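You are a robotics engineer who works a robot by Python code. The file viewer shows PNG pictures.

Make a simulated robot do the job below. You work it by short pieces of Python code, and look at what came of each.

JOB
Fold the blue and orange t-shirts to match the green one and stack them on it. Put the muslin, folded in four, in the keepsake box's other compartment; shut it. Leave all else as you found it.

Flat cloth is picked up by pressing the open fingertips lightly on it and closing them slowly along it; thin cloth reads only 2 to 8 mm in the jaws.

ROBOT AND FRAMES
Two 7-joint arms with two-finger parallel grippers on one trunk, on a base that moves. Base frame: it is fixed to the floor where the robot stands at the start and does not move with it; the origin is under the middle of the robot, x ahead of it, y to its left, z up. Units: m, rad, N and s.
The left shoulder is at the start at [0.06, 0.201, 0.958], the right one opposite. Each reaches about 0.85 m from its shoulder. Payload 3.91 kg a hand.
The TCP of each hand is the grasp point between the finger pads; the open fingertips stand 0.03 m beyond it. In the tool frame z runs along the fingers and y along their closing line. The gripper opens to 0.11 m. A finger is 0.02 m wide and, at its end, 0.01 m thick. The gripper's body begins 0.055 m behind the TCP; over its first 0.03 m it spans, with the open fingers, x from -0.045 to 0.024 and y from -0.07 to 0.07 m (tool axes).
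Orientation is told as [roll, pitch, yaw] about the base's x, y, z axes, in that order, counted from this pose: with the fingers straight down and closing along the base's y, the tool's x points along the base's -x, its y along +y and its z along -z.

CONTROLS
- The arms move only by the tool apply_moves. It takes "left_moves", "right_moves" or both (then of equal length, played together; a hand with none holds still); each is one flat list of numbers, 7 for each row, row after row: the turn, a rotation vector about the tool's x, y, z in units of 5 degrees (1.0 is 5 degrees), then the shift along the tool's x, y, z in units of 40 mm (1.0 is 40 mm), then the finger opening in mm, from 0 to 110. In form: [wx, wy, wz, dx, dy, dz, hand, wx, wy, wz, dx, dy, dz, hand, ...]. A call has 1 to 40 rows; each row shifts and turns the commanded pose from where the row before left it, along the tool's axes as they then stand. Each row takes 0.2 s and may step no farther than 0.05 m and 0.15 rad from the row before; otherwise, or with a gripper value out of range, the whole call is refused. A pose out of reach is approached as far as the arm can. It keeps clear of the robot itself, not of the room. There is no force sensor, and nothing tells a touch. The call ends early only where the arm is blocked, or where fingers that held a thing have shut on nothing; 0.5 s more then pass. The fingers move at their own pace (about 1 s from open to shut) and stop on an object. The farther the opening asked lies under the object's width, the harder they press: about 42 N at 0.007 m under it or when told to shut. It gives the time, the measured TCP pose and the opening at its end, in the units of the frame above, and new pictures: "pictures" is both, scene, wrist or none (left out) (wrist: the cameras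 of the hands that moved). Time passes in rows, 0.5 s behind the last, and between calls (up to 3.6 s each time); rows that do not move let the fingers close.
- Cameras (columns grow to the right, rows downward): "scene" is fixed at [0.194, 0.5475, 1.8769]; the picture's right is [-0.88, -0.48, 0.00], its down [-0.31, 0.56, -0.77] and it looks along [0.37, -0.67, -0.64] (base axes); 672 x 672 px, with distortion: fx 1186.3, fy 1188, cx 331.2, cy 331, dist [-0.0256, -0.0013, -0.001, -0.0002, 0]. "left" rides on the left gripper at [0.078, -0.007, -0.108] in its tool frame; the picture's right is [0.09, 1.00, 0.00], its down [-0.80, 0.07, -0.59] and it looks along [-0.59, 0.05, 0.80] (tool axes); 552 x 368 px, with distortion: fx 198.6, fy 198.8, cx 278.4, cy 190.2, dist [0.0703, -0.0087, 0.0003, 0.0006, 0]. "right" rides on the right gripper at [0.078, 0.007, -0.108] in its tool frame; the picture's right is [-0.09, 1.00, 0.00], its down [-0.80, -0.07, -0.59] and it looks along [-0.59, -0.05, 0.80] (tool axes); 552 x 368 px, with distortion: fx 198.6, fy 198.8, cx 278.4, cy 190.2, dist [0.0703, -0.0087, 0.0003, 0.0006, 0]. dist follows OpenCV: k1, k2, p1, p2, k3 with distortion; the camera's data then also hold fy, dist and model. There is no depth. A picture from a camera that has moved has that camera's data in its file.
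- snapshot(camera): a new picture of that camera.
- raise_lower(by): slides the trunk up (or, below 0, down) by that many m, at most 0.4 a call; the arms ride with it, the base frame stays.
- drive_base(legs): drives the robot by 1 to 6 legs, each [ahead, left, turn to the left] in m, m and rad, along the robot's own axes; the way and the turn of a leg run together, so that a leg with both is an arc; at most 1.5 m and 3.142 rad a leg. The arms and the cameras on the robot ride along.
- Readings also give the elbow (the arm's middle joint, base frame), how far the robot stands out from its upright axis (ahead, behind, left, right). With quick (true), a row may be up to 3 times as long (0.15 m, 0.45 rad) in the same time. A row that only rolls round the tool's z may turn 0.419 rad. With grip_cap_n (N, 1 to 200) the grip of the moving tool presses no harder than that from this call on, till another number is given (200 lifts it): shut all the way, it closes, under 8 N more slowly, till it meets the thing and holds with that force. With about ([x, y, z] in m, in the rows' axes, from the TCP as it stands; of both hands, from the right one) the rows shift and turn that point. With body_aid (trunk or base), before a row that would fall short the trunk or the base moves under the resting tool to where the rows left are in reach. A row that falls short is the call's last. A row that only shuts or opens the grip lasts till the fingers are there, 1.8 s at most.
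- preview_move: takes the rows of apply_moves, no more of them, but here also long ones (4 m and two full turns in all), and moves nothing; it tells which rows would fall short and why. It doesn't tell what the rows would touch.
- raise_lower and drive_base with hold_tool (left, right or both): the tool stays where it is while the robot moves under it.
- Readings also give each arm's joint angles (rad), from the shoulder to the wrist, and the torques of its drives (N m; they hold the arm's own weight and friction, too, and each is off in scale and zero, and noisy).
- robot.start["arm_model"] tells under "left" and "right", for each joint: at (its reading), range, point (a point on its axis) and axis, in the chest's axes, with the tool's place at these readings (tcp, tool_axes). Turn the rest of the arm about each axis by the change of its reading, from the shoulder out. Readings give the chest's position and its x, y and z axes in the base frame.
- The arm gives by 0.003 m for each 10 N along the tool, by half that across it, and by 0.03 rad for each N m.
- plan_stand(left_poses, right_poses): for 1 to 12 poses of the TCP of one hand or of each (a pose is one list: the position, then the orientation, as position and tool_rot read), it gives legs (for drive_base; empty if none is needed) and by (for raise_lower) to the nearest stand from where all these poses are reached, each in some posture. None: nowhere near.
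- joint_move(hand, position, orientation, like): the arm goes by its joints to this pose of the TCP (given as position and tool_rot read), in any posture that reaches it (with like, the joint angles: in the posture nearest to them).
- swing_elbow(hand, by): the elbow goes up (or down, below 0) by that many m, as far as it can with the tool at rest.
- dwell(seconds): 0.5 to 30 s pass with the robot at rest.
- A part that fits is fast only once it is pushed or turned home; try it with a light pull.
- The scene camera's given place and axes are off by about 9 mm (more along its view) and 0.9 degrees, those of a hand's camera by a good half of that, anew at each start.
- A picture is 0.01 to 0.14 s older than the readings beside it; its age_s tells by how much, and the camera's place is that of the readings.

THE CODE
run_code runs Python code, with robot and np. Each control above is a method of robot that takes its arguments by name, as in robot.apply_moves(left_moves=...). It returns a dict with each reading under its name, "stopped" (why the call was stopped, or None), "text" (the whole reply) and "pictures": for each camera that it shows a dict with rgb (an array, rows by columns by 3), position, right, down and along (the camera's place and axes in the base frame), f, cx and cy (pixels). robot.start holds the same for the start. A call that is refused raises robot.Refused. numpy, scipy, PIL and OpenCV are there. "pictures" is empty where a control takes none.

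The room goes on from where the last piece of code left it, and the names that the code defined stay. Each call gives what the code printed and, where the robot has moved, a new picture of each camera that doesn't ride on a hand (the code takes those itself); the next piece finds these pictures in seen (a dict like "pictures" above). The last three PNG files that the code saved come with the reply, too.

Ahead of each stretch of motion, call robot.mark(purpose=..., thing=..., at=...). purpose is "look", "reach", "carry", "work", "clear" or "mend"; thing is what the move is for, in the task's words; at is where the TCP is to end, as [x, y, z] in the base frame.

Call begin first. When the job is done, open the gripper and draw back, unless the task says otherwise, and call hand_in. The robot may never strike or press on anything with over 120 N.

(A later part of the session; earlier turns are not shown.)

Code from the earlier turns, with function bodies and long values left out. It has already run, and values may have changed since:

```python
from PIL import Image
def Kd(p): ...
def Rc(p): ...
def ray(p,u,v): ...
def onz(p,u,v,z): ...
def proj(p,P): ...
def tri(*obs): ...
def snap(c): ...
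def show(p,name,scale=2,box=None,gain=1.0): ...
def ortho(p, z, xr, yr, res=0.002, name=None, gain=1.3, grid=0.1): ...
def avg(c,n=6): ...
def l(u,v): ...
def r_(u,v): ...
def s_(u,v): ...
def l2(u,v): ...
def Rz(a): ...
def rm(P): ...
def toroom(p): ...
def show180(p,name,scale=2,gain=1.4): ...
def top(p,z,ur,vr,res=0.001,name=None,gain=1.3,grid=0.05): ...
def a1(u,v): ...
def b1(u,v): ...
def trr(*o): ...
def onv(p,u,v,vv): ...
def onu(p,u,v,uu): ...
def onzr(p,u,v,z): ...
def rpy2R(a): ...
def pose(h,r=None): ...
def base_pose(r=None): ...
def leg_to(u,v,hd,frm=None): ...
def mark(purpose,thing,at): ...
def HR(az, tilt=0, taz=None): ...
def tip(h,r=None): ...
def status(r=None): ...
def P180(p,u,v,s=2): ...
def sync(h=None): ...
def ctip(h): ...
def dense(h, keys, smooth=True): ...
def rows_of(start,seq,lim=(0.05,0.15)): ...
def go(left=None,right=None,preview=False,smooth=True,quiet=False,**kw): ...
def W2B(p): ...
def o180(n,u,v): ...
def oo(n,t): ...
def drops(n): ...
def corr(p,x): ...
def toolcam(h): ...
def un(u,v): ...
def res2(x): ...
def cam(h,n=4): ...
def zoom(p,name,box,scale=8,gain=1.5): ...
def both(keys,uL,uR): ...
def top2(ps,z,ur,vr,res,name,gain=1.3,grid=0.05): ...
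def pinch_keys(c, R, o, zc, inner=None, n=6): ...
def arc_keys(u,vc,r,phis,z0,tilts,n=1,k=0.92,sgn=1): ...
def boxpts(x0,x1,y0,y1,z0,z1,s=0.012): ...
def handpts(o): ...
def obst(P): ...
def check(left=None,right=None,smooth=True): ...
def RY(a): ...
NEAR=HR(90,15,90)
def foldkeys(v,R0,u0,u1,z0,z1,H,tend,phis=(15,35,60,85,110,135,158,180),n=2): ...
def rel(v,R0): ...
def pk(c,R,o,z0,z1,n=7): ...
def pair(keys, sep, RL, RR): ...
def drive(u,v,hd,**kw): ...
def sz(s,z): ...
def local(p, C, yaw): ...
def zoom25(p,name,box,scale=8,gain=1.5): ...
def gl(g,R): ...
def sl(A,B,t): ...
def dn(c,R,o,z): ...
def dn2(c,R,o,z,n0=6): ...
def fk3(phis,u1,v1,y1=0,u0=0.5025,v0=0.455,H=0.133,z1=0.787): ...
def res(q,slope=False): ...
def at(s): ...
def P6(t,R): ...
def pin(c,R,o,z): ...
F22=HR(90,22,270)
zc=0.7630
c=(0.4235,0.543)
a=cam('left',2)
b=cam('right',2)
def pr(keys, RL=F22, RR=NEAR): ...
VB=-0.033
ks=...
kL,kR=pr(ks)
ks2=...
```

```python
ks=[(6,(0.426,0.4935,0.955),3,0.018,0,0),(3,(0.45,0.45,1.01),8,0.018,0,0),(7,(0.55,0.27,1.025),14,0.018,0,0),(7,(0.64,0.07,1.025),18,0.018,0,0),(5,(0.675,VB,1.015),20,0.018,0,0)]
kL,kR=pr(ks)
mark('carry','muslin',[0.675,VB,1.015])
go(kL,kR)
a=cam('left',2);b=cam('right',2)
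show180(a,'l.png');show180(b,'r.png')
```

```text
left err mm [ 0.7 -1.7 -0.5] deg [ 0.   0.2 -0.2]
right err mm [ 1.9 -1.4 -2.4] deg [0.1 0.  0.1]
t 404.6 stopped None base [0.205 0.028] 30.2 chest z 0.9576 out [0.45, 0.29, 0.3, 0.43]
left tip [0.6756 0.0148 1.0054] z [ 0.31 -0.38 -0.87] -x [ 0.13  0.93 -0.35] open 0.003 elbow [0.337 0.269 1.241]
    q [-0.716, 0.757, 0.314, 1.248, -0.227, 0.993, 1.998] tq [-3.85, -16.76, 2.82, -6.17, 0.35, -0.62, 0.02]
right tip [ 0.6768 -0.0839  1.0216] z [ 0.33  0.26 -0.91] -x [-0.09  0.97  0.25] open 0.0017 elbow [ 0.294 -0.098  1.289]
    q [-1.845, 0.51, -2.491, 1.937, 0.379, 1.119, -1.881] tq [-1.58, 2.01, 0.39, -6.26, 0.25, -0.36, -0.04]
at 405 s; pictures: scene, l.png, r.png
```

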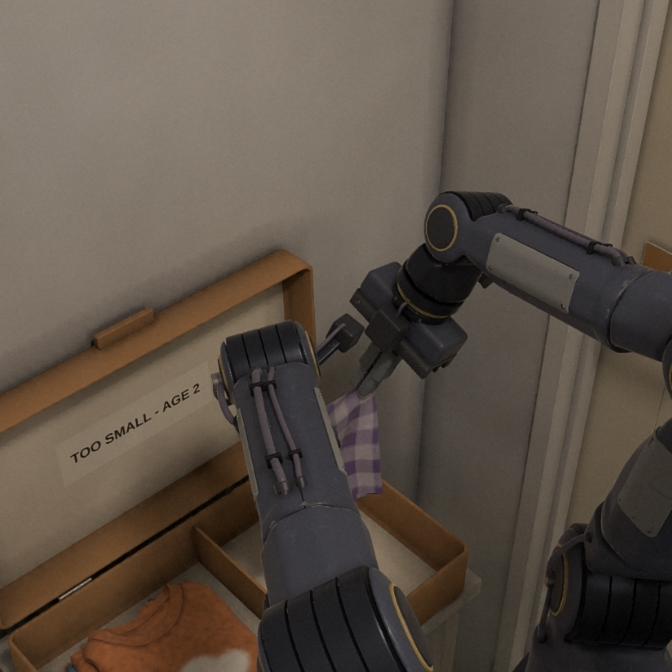

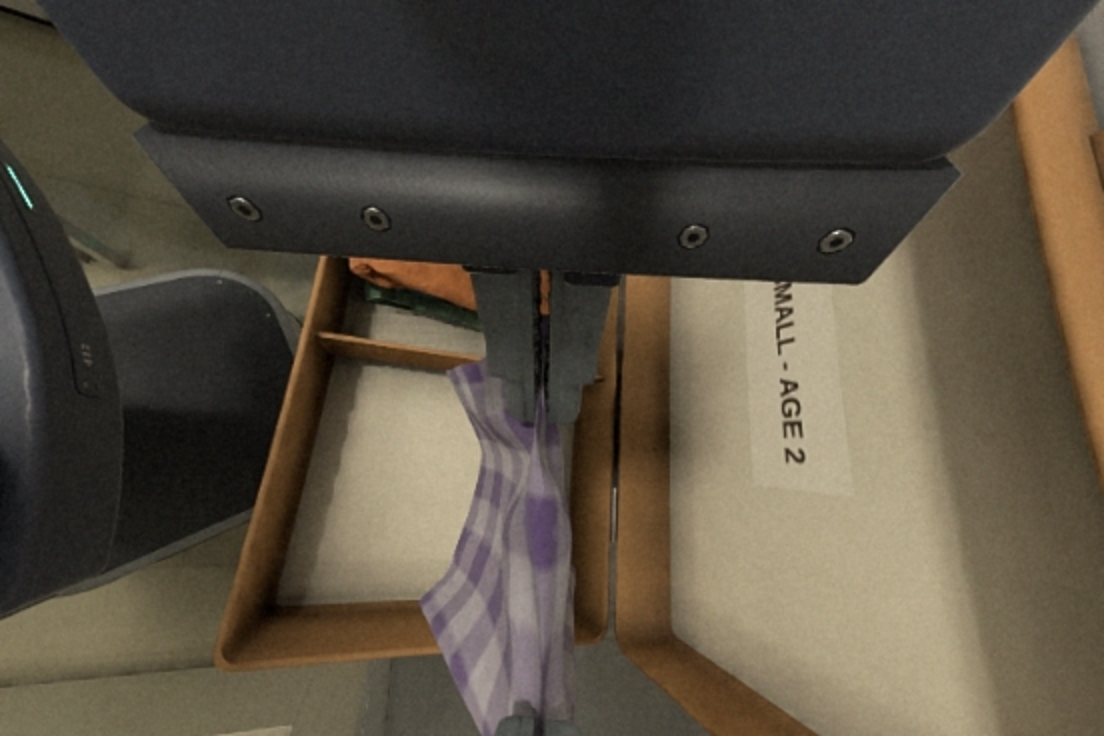

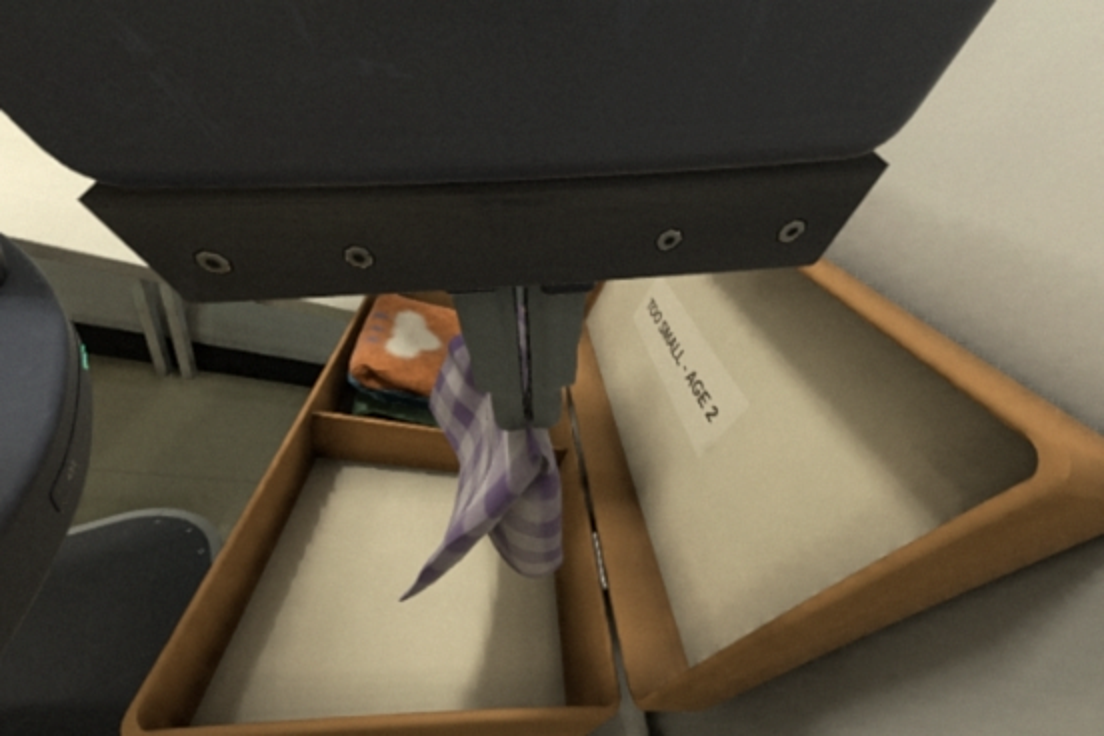

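```python
A3,B3=cam('left',4),cam('right',4)
print('front near',trr(P180(B3,400,601),P180(A3,420,603)))
print('front far',trr(P180(B3,430,398),P180(A3,447,370)))
print('box corner FR rim',trr(P180(B3,122,728),P180(A3,215,662)))
print('div front top',trr(P180(B3,312,413),P180(A3,319,333)))
print('floor corner FR',trr(P180(B3,190,722),P180(A3,276,605)))
print('lid corner',onv(*P180(B3,1070,450),-0.128))
zoom(A3,'z.png',(400,340,620,736),6,1.5);zoom(B3,'z2.png',(380,300,620,640),6,1.6)
s=robot.snapshot(camera='scene')['pictures']['scene']
Image.fromarray(s['rgb'][360:520,290:430]).resize((840,960),Image.BICUBIC).point(lambda x:min(255,int(x*1.7))).save('s.png')
```

```text
front near (array([ 0.65 , -0.093,  0.872]), [0.0003, 0.0003])
front far (array([0.644, 0.044, 0.891]), [0.0, 0.0])
box corner FR rim (array([ 0.547, -0.128,  0.835]), [0.0, 0.0])
div front top (array([0.552, 0.072, 0.823]), [0.0009, 0.0009])
floor corner FR (array([ 0.56 , -0.116,  0.786]), [0.0002, 0.0002])
lid corner [ 0.817 -0.128  1.086]
at 405 s; pictures: z.png, z2.png, s.png
```

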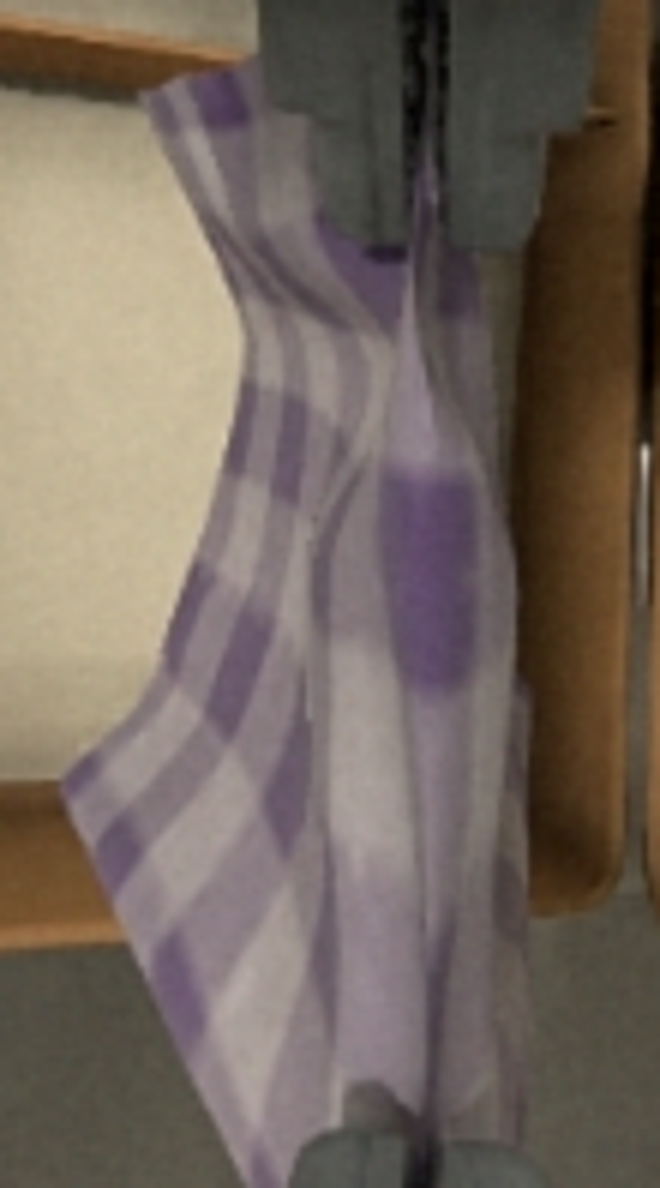

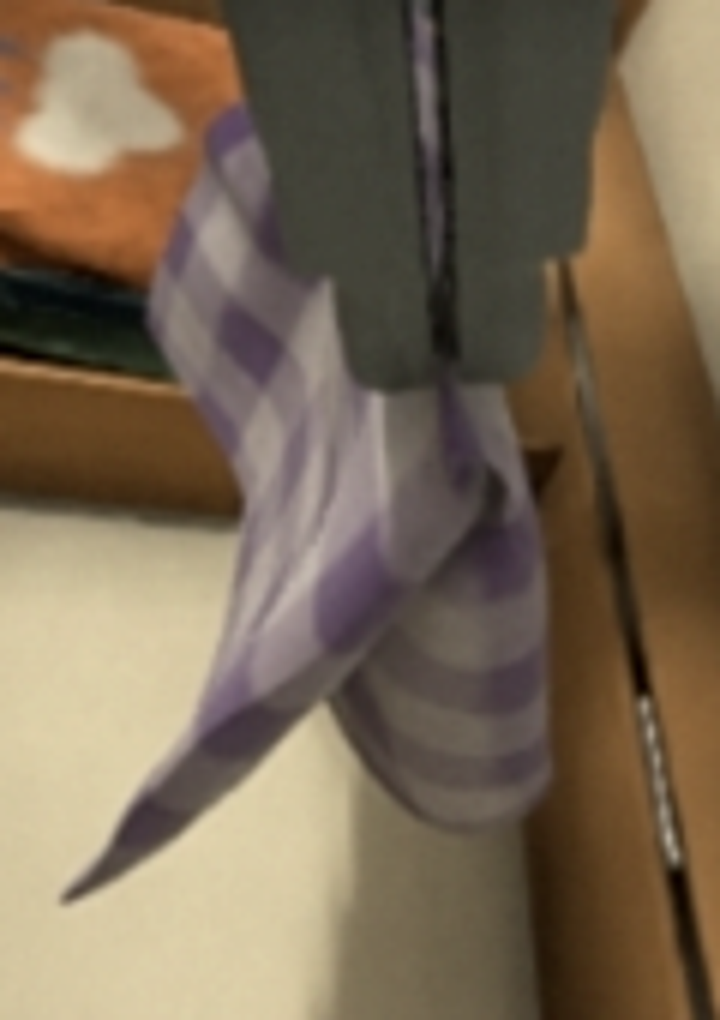

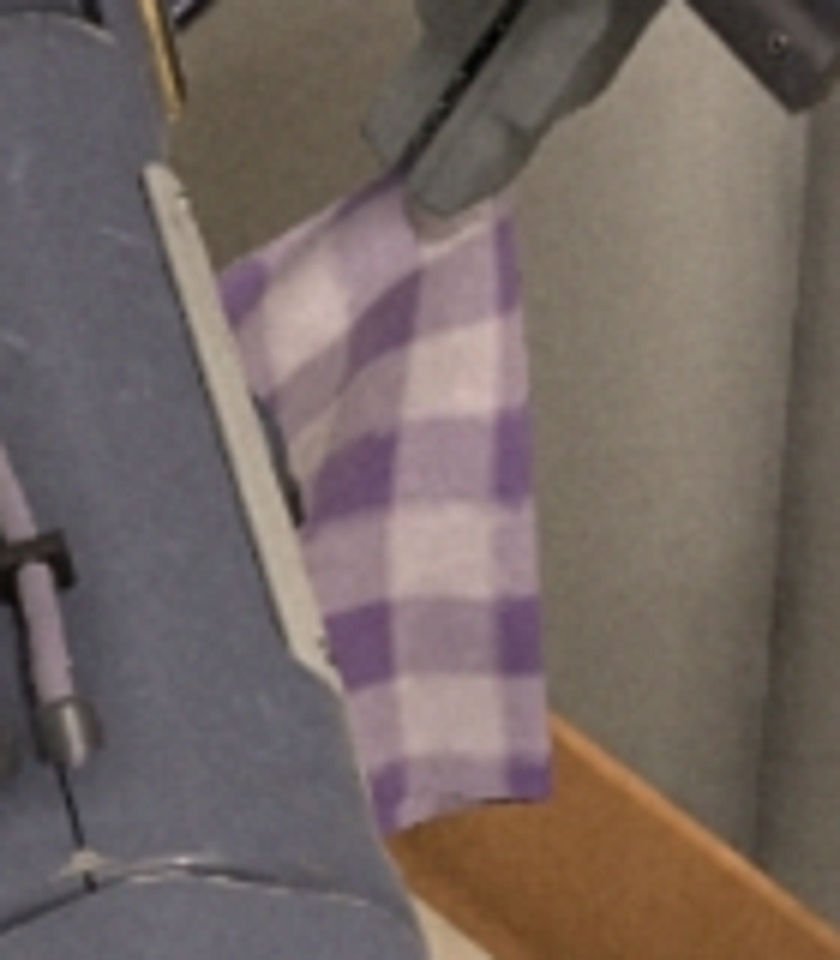

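```python
zoom(B3,'z.png',(110,380,620,736),4,1.6);zoom(A3,'z2.png',(200,300,640,690),4,1.8)
for z in (0.767,0.775):
    print(z,'div foot R',onzr(*P180(B3,316,458),z),onzr(*P180(B3,440,470),z),'L',onzr(*P180(A3,336,361),z),onzr(*P180(A3,440,372),z))
    print(z,'right wall foot L',onzr(*P180(A3,276,605),z),onzr(*P180(A3,410,602),z),'back foot R',onzr(*P180(B3,563,690),z),onzr(*P180(B3,556,590),z),'front foot R',onzr(*P180(B3,200,700),z))
```

```text
0.767 div foot R [0.5568 0.0676 0.767 ] [0.6707 0.0687 0.767 ] L [0.5577 0.063  0.767 ] [0.645  0.0651 0.767 ]
0.767 right wall foot L [ 0.5564 -0.1219  0.767 ] [ 0.6497 -0.1249  0.767 ] back foot R [ 0.7834 -0.107   0.767 ] [ 0.786  -0.0403  0.767 ] front foot R [ 0.5551 -0.1029  0.767 ]
0.775 div foot R [0.5586 0.0619 0.775 ] [0.67   0.0629 0.775 ] L [0.5592 0.0616 0.775 ] [0.6446 0.0636 0.775 ]
0.775 right wall foot L [ 0.5579 -0.1195  0.775 ] [ 0.6492 -0.1224  0.775 ] back foot R [ 0.7802 -0.1089  0.775 ] [ 0.7827 -0.0437  0.775 ] front foot R [ 0.5569 -0.1049  0.775 ]
at 405 s; pictures: z.png, z2.png
```

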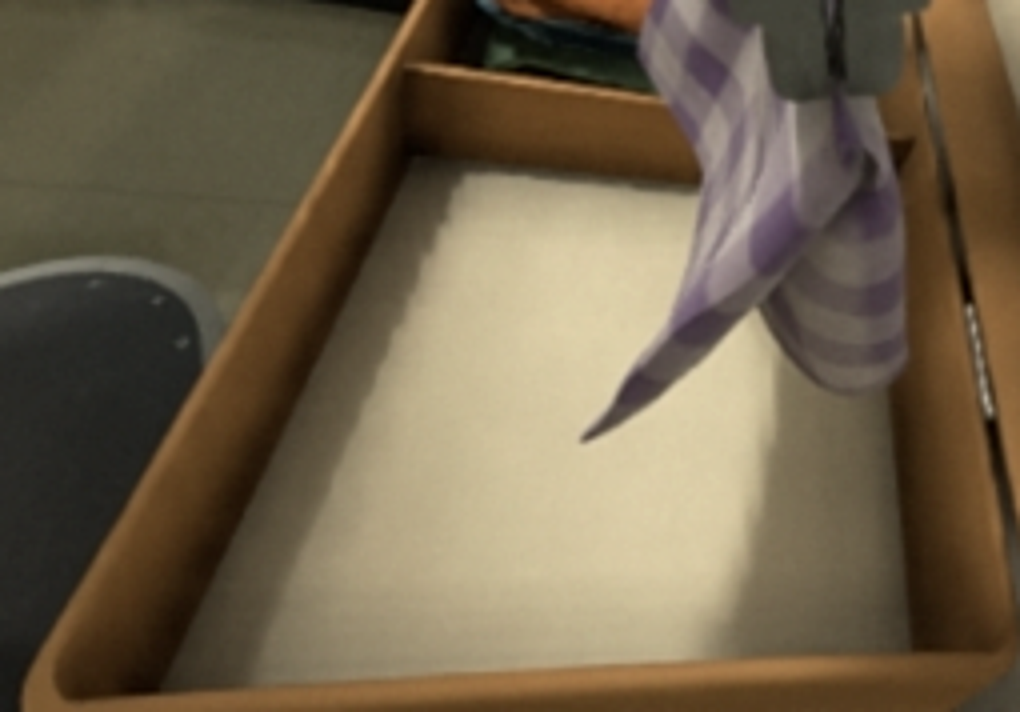

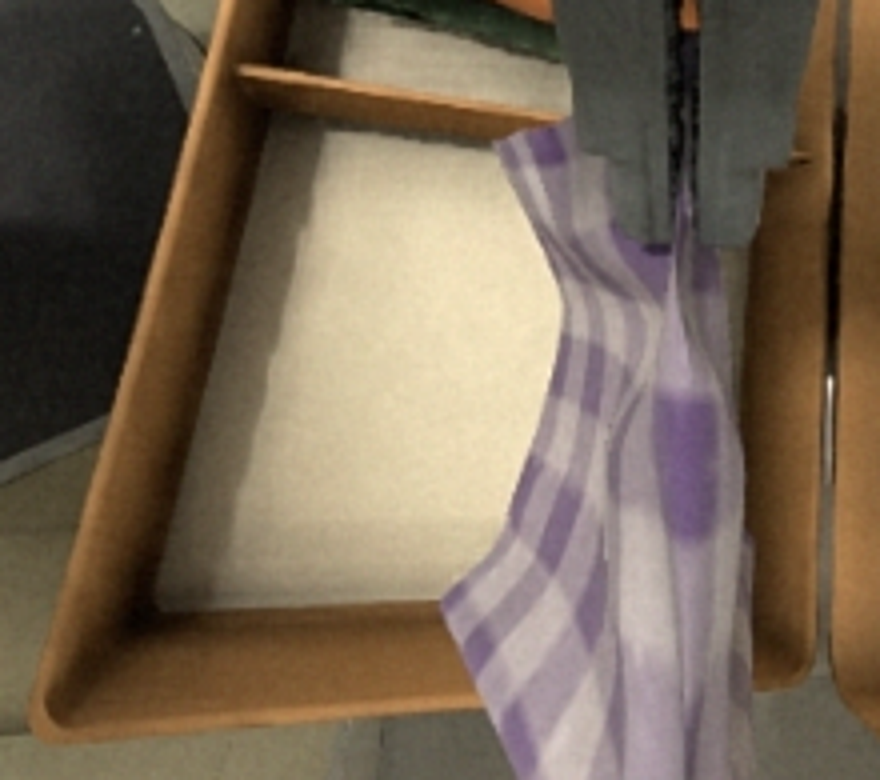

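```python
def pr(keys,RL=F22,RR=NEAR,sep=0.1005):
    L=[];R=[]
    for n,c,lean,dz,du,o in keys:
        d=np.array([du/2,np.sqrt(sep**2-dz**2-du**2)/2,-dz/2])
        L.append((n,np.array(c)+d,RY(lean)@RL,o));R.append((n,np.array(c)-d,RY(lean)@RR,o))
    return L,R
F24=HR(90,24,270);N13=HR(90,13,90)
ks=[(4,(0.715,-0.026,0.975),27,0.028,0,0),(3,(0.745,-0.024,0.94),33,0.03,0,0),(2,(0.765,-0.024,0.925),35,0.03,0,0)]
kL,kR=pr(ks,F24,N13)
check(kL,kR)
r=go(kL,kR,preview=True)
if 'every row' in r['text']:
    mark('carry','muslin',[0.765,-0.024,0.925])
    go(kL,kR)
    a=cam('left',2);b=cam('right',2)
    show180(a,'l.png');show180(b,'r.png')
```

```text
hands (0.032, 4) {('left', 'lid'): (0.021, 8), ('right', 'lid'): (0.023, 8)}
every row is in reach
left err mm [ 0.5 -1.8 -1.3] deg [ 0.1  0.3 -0.1]
right err mm [ 1.5 -1.3 -2.6] deg [0.1 0.4 0.1]
t 407.6 stopped None base [0.205 0.028] 30.2 chest z 0.9577 out [0.52, 0.29, 0.3, 0.45]
left tip [0.7654 0.0222 0.9086] z [ 0.52 -0.41 -0.75] -x [ 0.23  0.91 -0.33] open 0.003 elbow [0.391 0.268 1.198]
    q [-0.635, 0.955, 0.26, 1.314, -0.314, 0.492, 1.857] tq [-5.27, -19.22, 3.19, -5.99, 0.2, -0.75, 0.0]
right tip [ 0.7663 -0.0732  0.9372] z [ 0.55  0.23 -0.8 ] -x [-0.13  0.97  0.19] open 0.0018 elbow [ 0.372 -0.145  1.294]
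    q [-1.58, 0.257, -2.086, 2.098, 0.375, 0.429, -1.95] tq [-1.96, 3.09, 1.2, -6.03, -0.03, -0.73, 0.0]
at 408 s; pictures: scene, l.png, r.png
```

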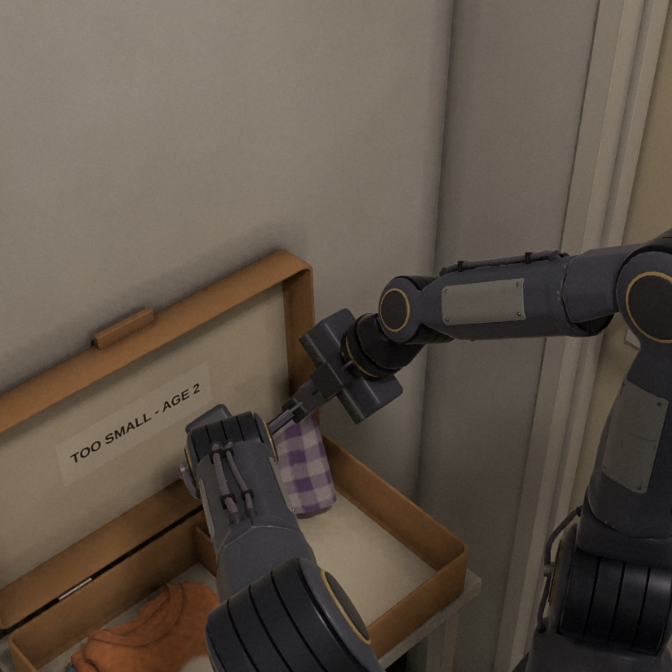

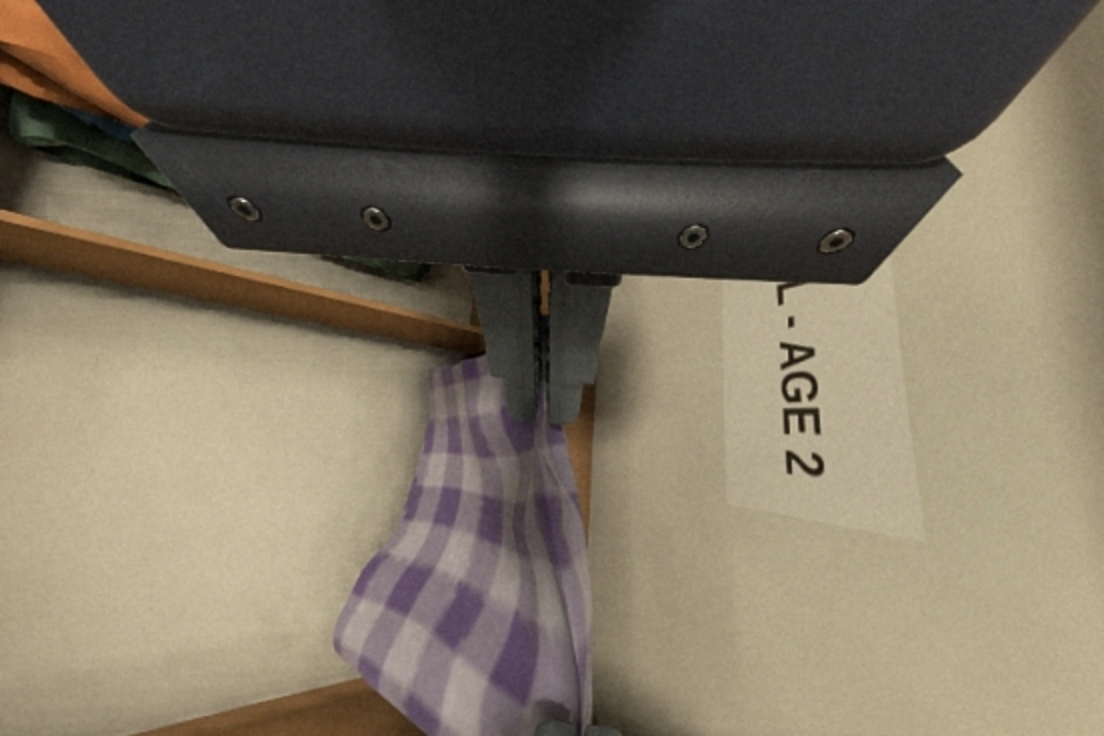

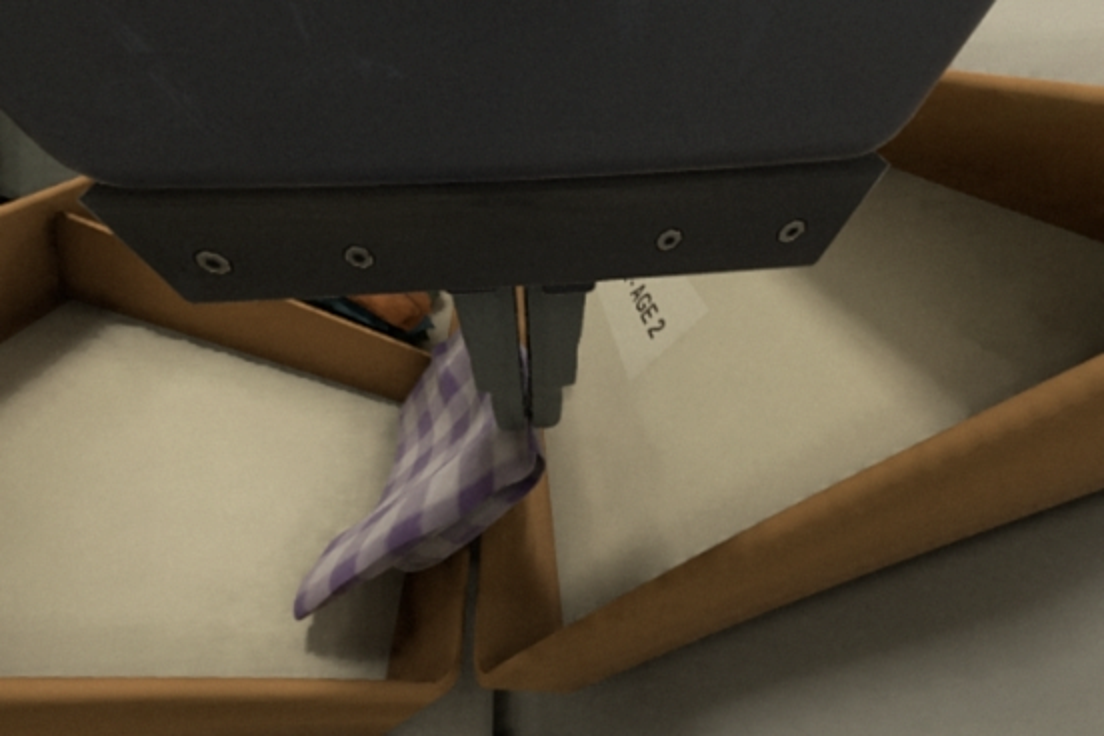

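```python
print('near',trr(P180(b,297,618),P180(a,336,648)))
print('far',trr(P180(b,400,405),P180(a,430,371)))
print('mid',trr(P180(b,385,490),P180(a,404,520)))
zoom(a,'z.png',(310,330,620,736),5,1.5);zoom(b,'z2.png',(270,320,580,680),6,1.8)
```

```text
near (array([ 0.73 , -0.099,  0.789]), [0.0008, 0.0008])
far (array([0.753, 0.046, 0.788]), [0.0016, 0.0016])
mid (array([ 0.75 , -0.038,  0.805]), [0.0019, 0.0019])
at 408 s; pictures: z.png, z2.png
```

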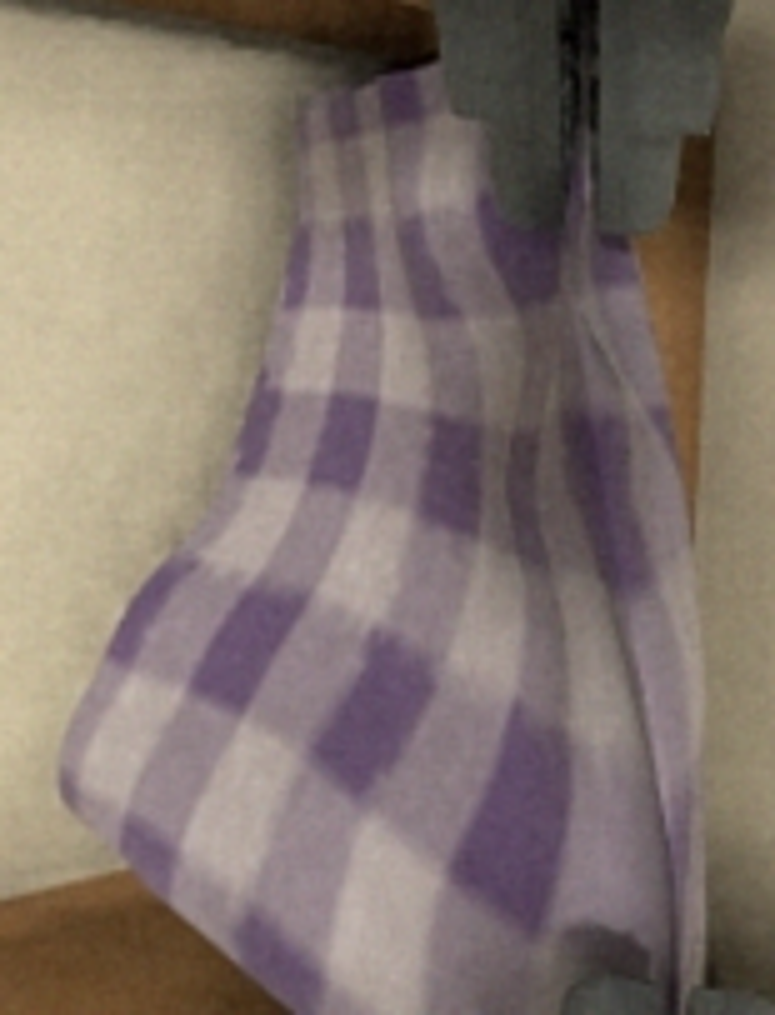

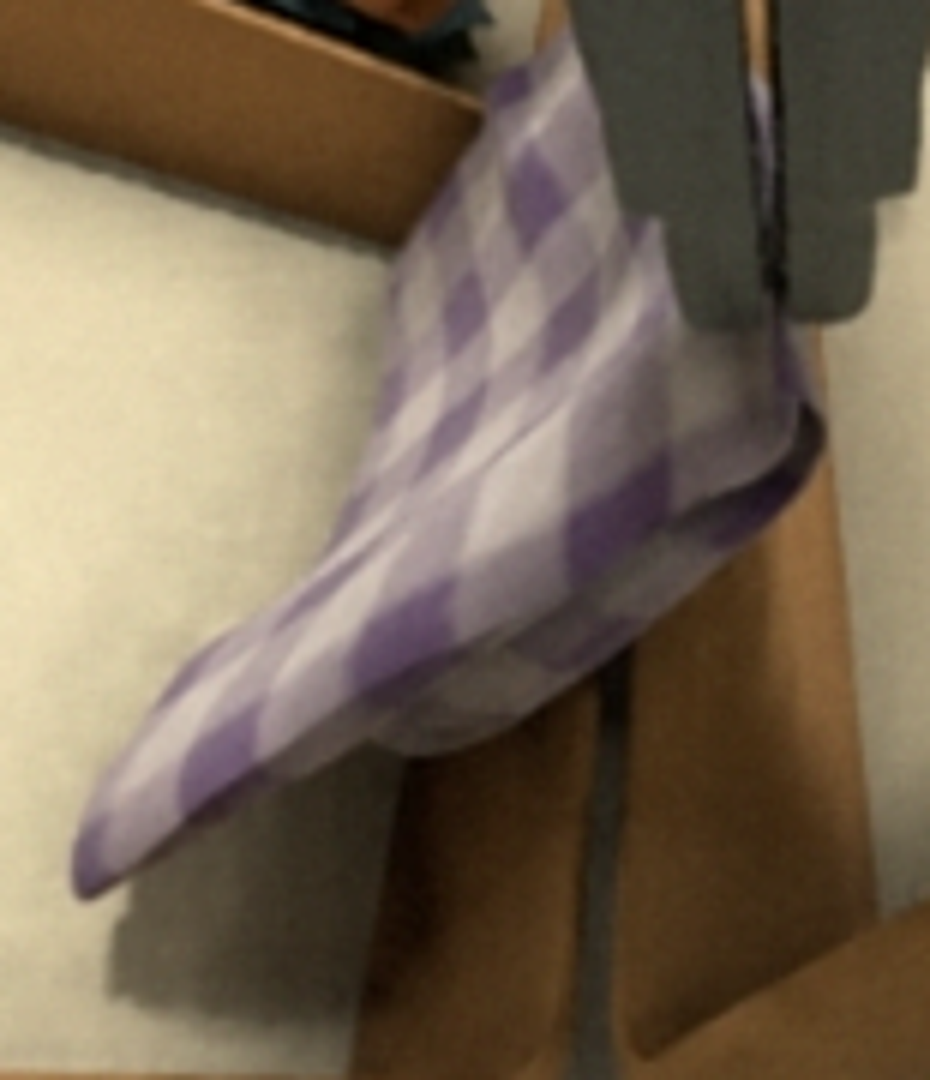

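```python
ks=[(3,(0.772,-0.024,0.904),36,0.03,-0.01,0)]
kL,kR=pr(ks,F24,N13)
check(kL,kR)
mark('carry','muslin',[0.772,-0.024,0.904])
go(kL,kR,quiet=True)
a=cam('left',2);b=cam('right',2)
show180(a,'l.png');show180(b,'r.png')
```

```text
hands (0.033, 0) {('left', 'lid'): (0.02, 2), ('right', 'lid'): (0.011, 2)}
at 409 s; pictures: scene, l.png, r.png
```

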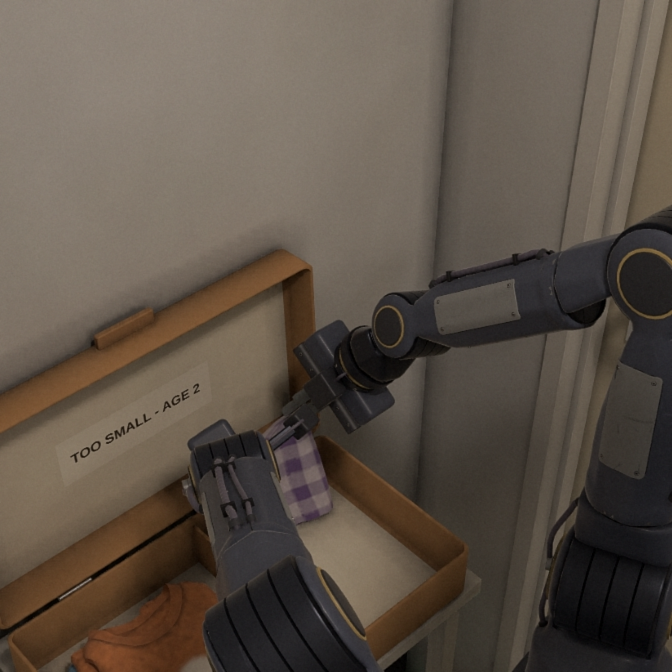

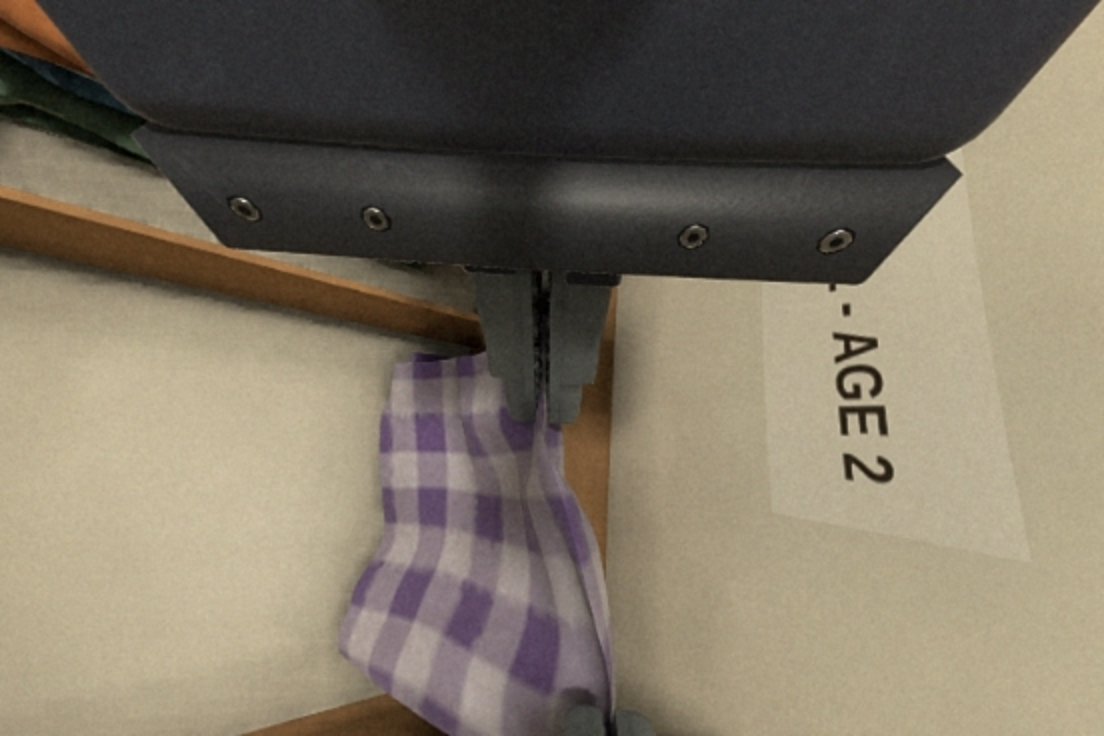

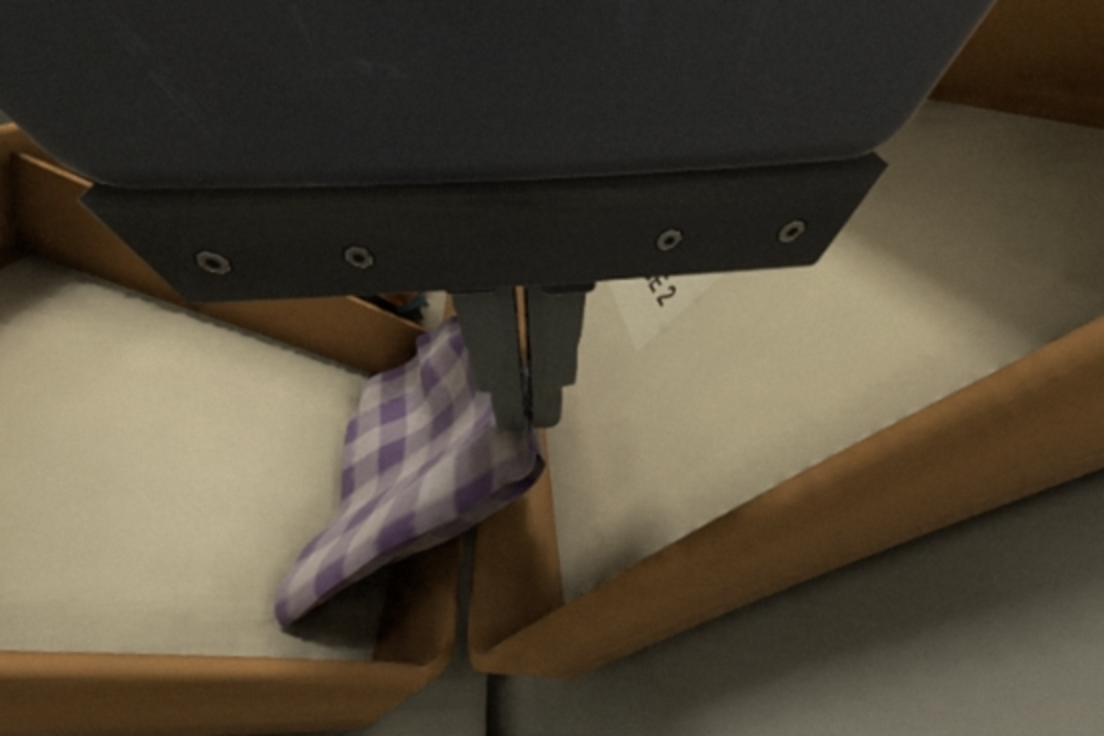

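```python
print('near',trr(P180(b,281,628),P180(a,341,655)))
print('far',trr(P180(b,369,377),P180(a,395,363)))
print('mid',trr(P180(b,342,470),P180(a,384,500)))
zoom(a,'z.png',(310,330,620,736),5,1.5);zoom(b,'z2.png',(250,300,580,680),6,1.8)
```

```text
near (array([ 0.739, -0.103,  0.767]), [0.002, 0.002])
far (array([0.735, 0.044, 0.785]), [0.0014, 0.0014])
mid (array([ 0.741, -0.029,  0.781]), [0.0002, 0.0002])
at 409 s; pictures: z.png, z2.png
```

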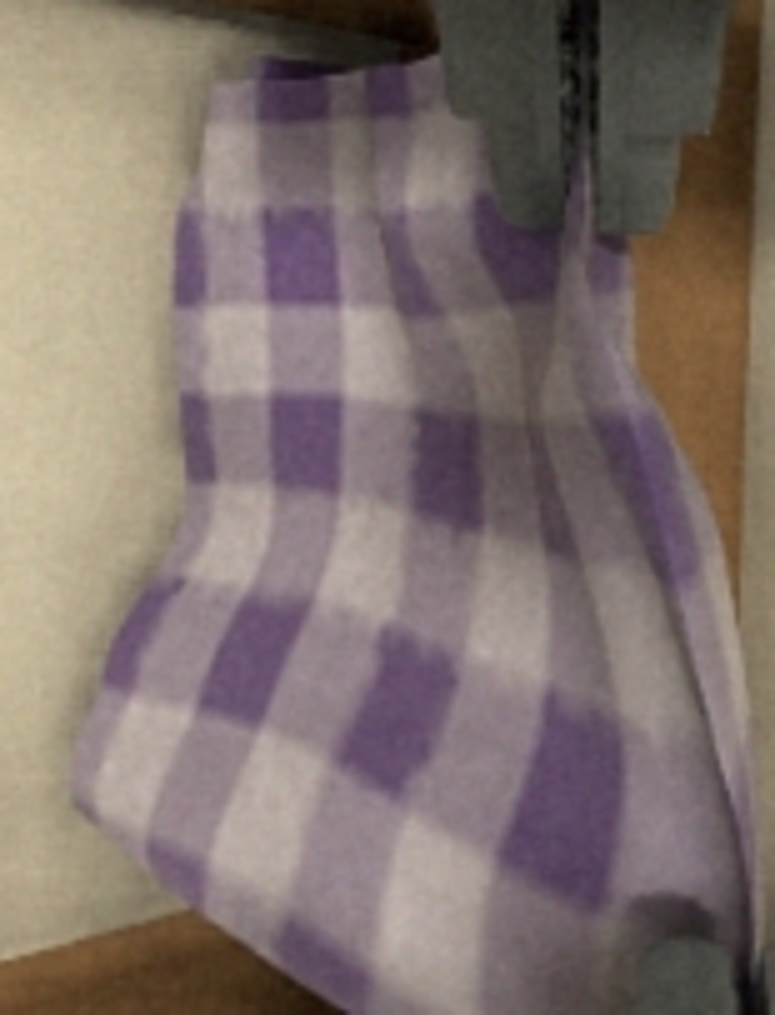

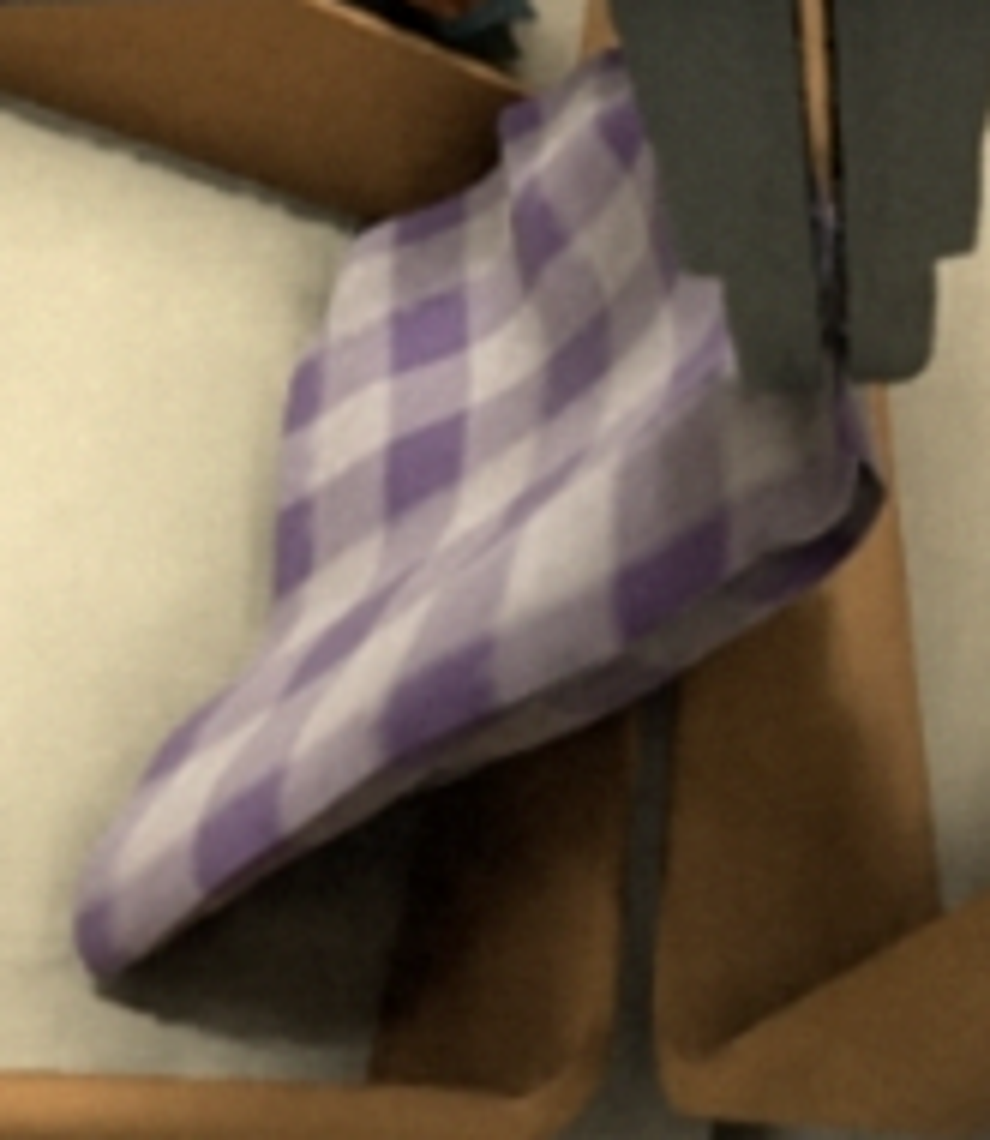

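```python
def two(keys,RL=F24,RR=N13):
    return [(n,l,RY(a)@RL,o) for n,l,r_,a,o in keys],[(n,r_,RY(a)@RR,o) for n,l,r_,a,o in keys]
ks=[(2,(0.742,0.023,0.887),(0.745,-0.074,0.918),33,0),(2,(0.718,0.021,0.878),(0.715,-0.076,0.909),30,0),(2,(0.69,0.019,0.859),(0.68,-0.078,0.889),25,0),(2,(0.666,0.017,0.835),(0.648,-0.080,0.858),19,0)]
kL,kR=two(ks)
check(kL,kR)
mark('carry','muslin',[0.648,-0.08,0.858])
go(kL,kR,quiet=True)
a=cam('left',2);b=cam('right',2)
show180(a,'l.png');show180(b,'r.png')
```

```text
hands (0.032, 4) {('left', 'lid'): (0.032, 0), ('right', 'lid'): (0.027, 0), ('left', 'div'): (0.04, 7), ('right', 'boxR'): (0.038, 7)}
at 411 s; pictures: scene, l.png, r.png
```

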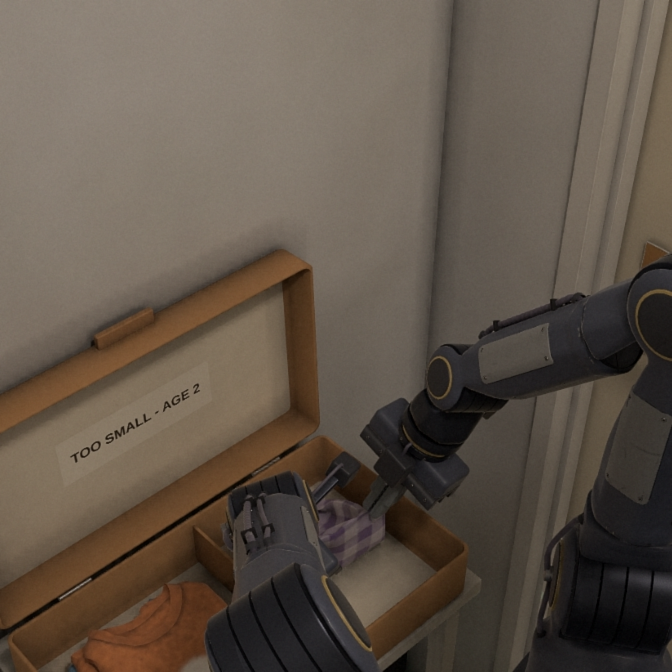

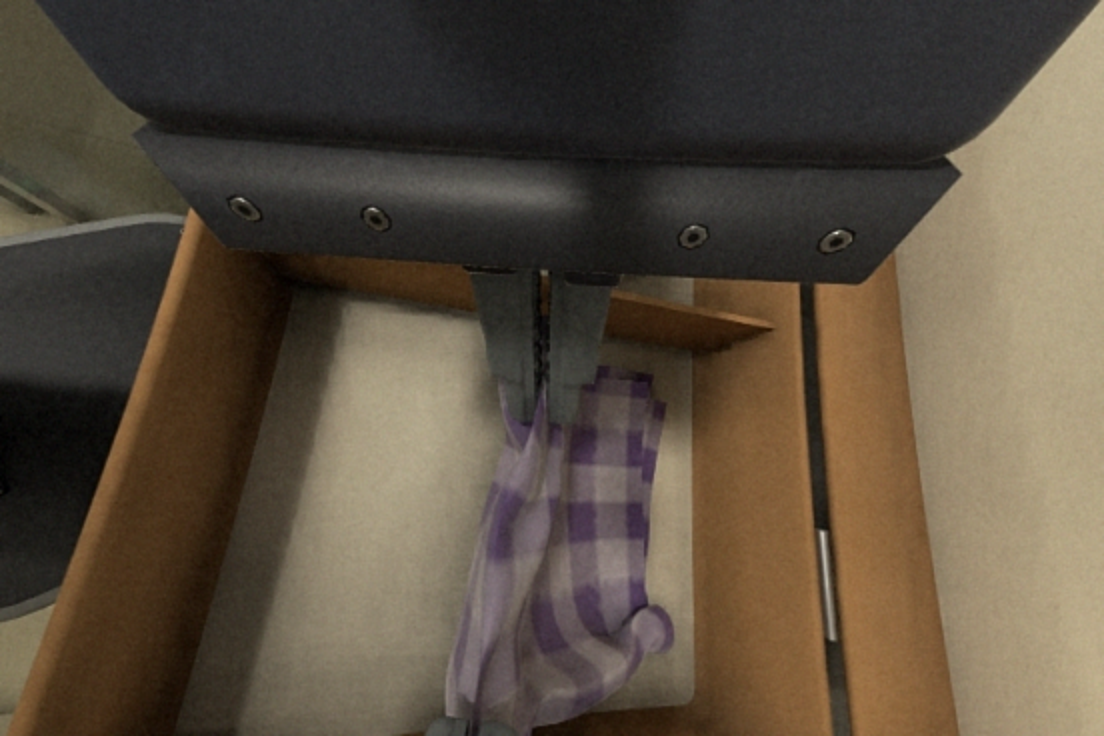

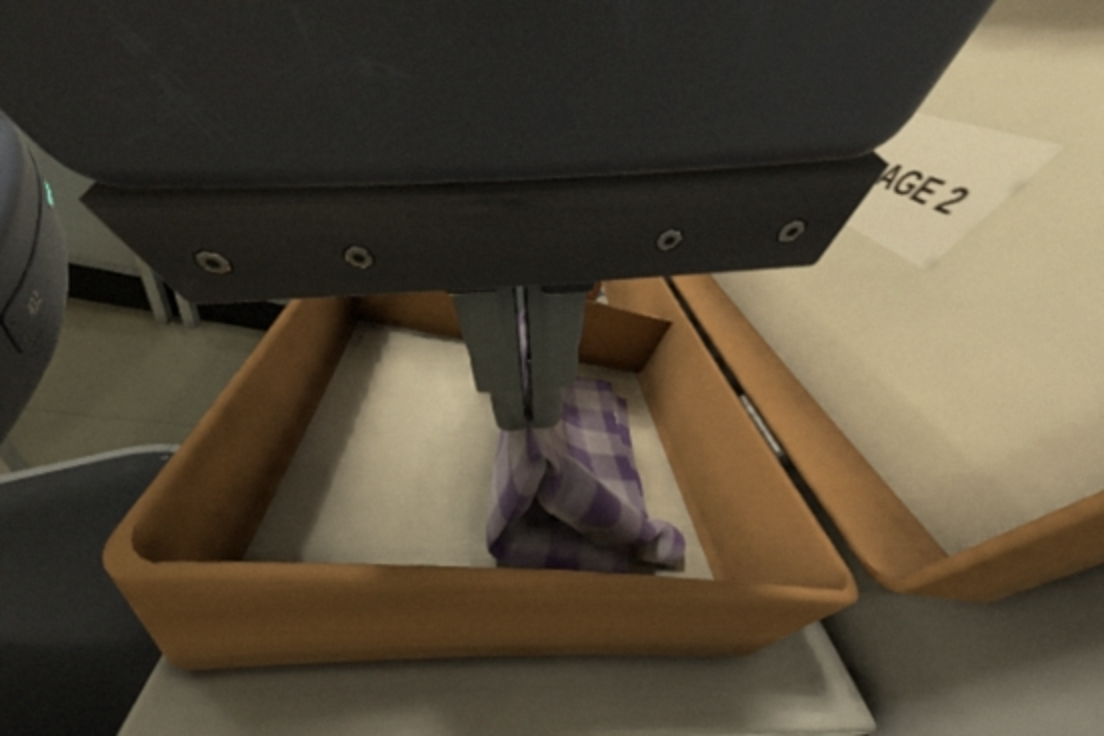

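```python
A4,B4=cam('left',5),cam('right',5)
zoom(A4,'z.png',(430,350,720,736),6,1.7);zoom(B4,'z2.png',(470,360,720,600),8,2.0)
print('far corner',trr(P180(A4,652,377),P180(B4,610,382)),'curl',trr(P180(A4,673,630),P180(B4,685,545)))
top2([A4,B4],0.772,(0.55,0.80),(-0.14,0.09),0.0004,'t.png',1.6)
```

```text
far corner (array([0.754, 0.045, 0.77 ]), [0.0005, 0.0005]) curl (array([ 0.766, -0.088,  0.774]), [0.0009, 0.0009])
at 411 s; pictures: z.png, z2.png, t.png
```

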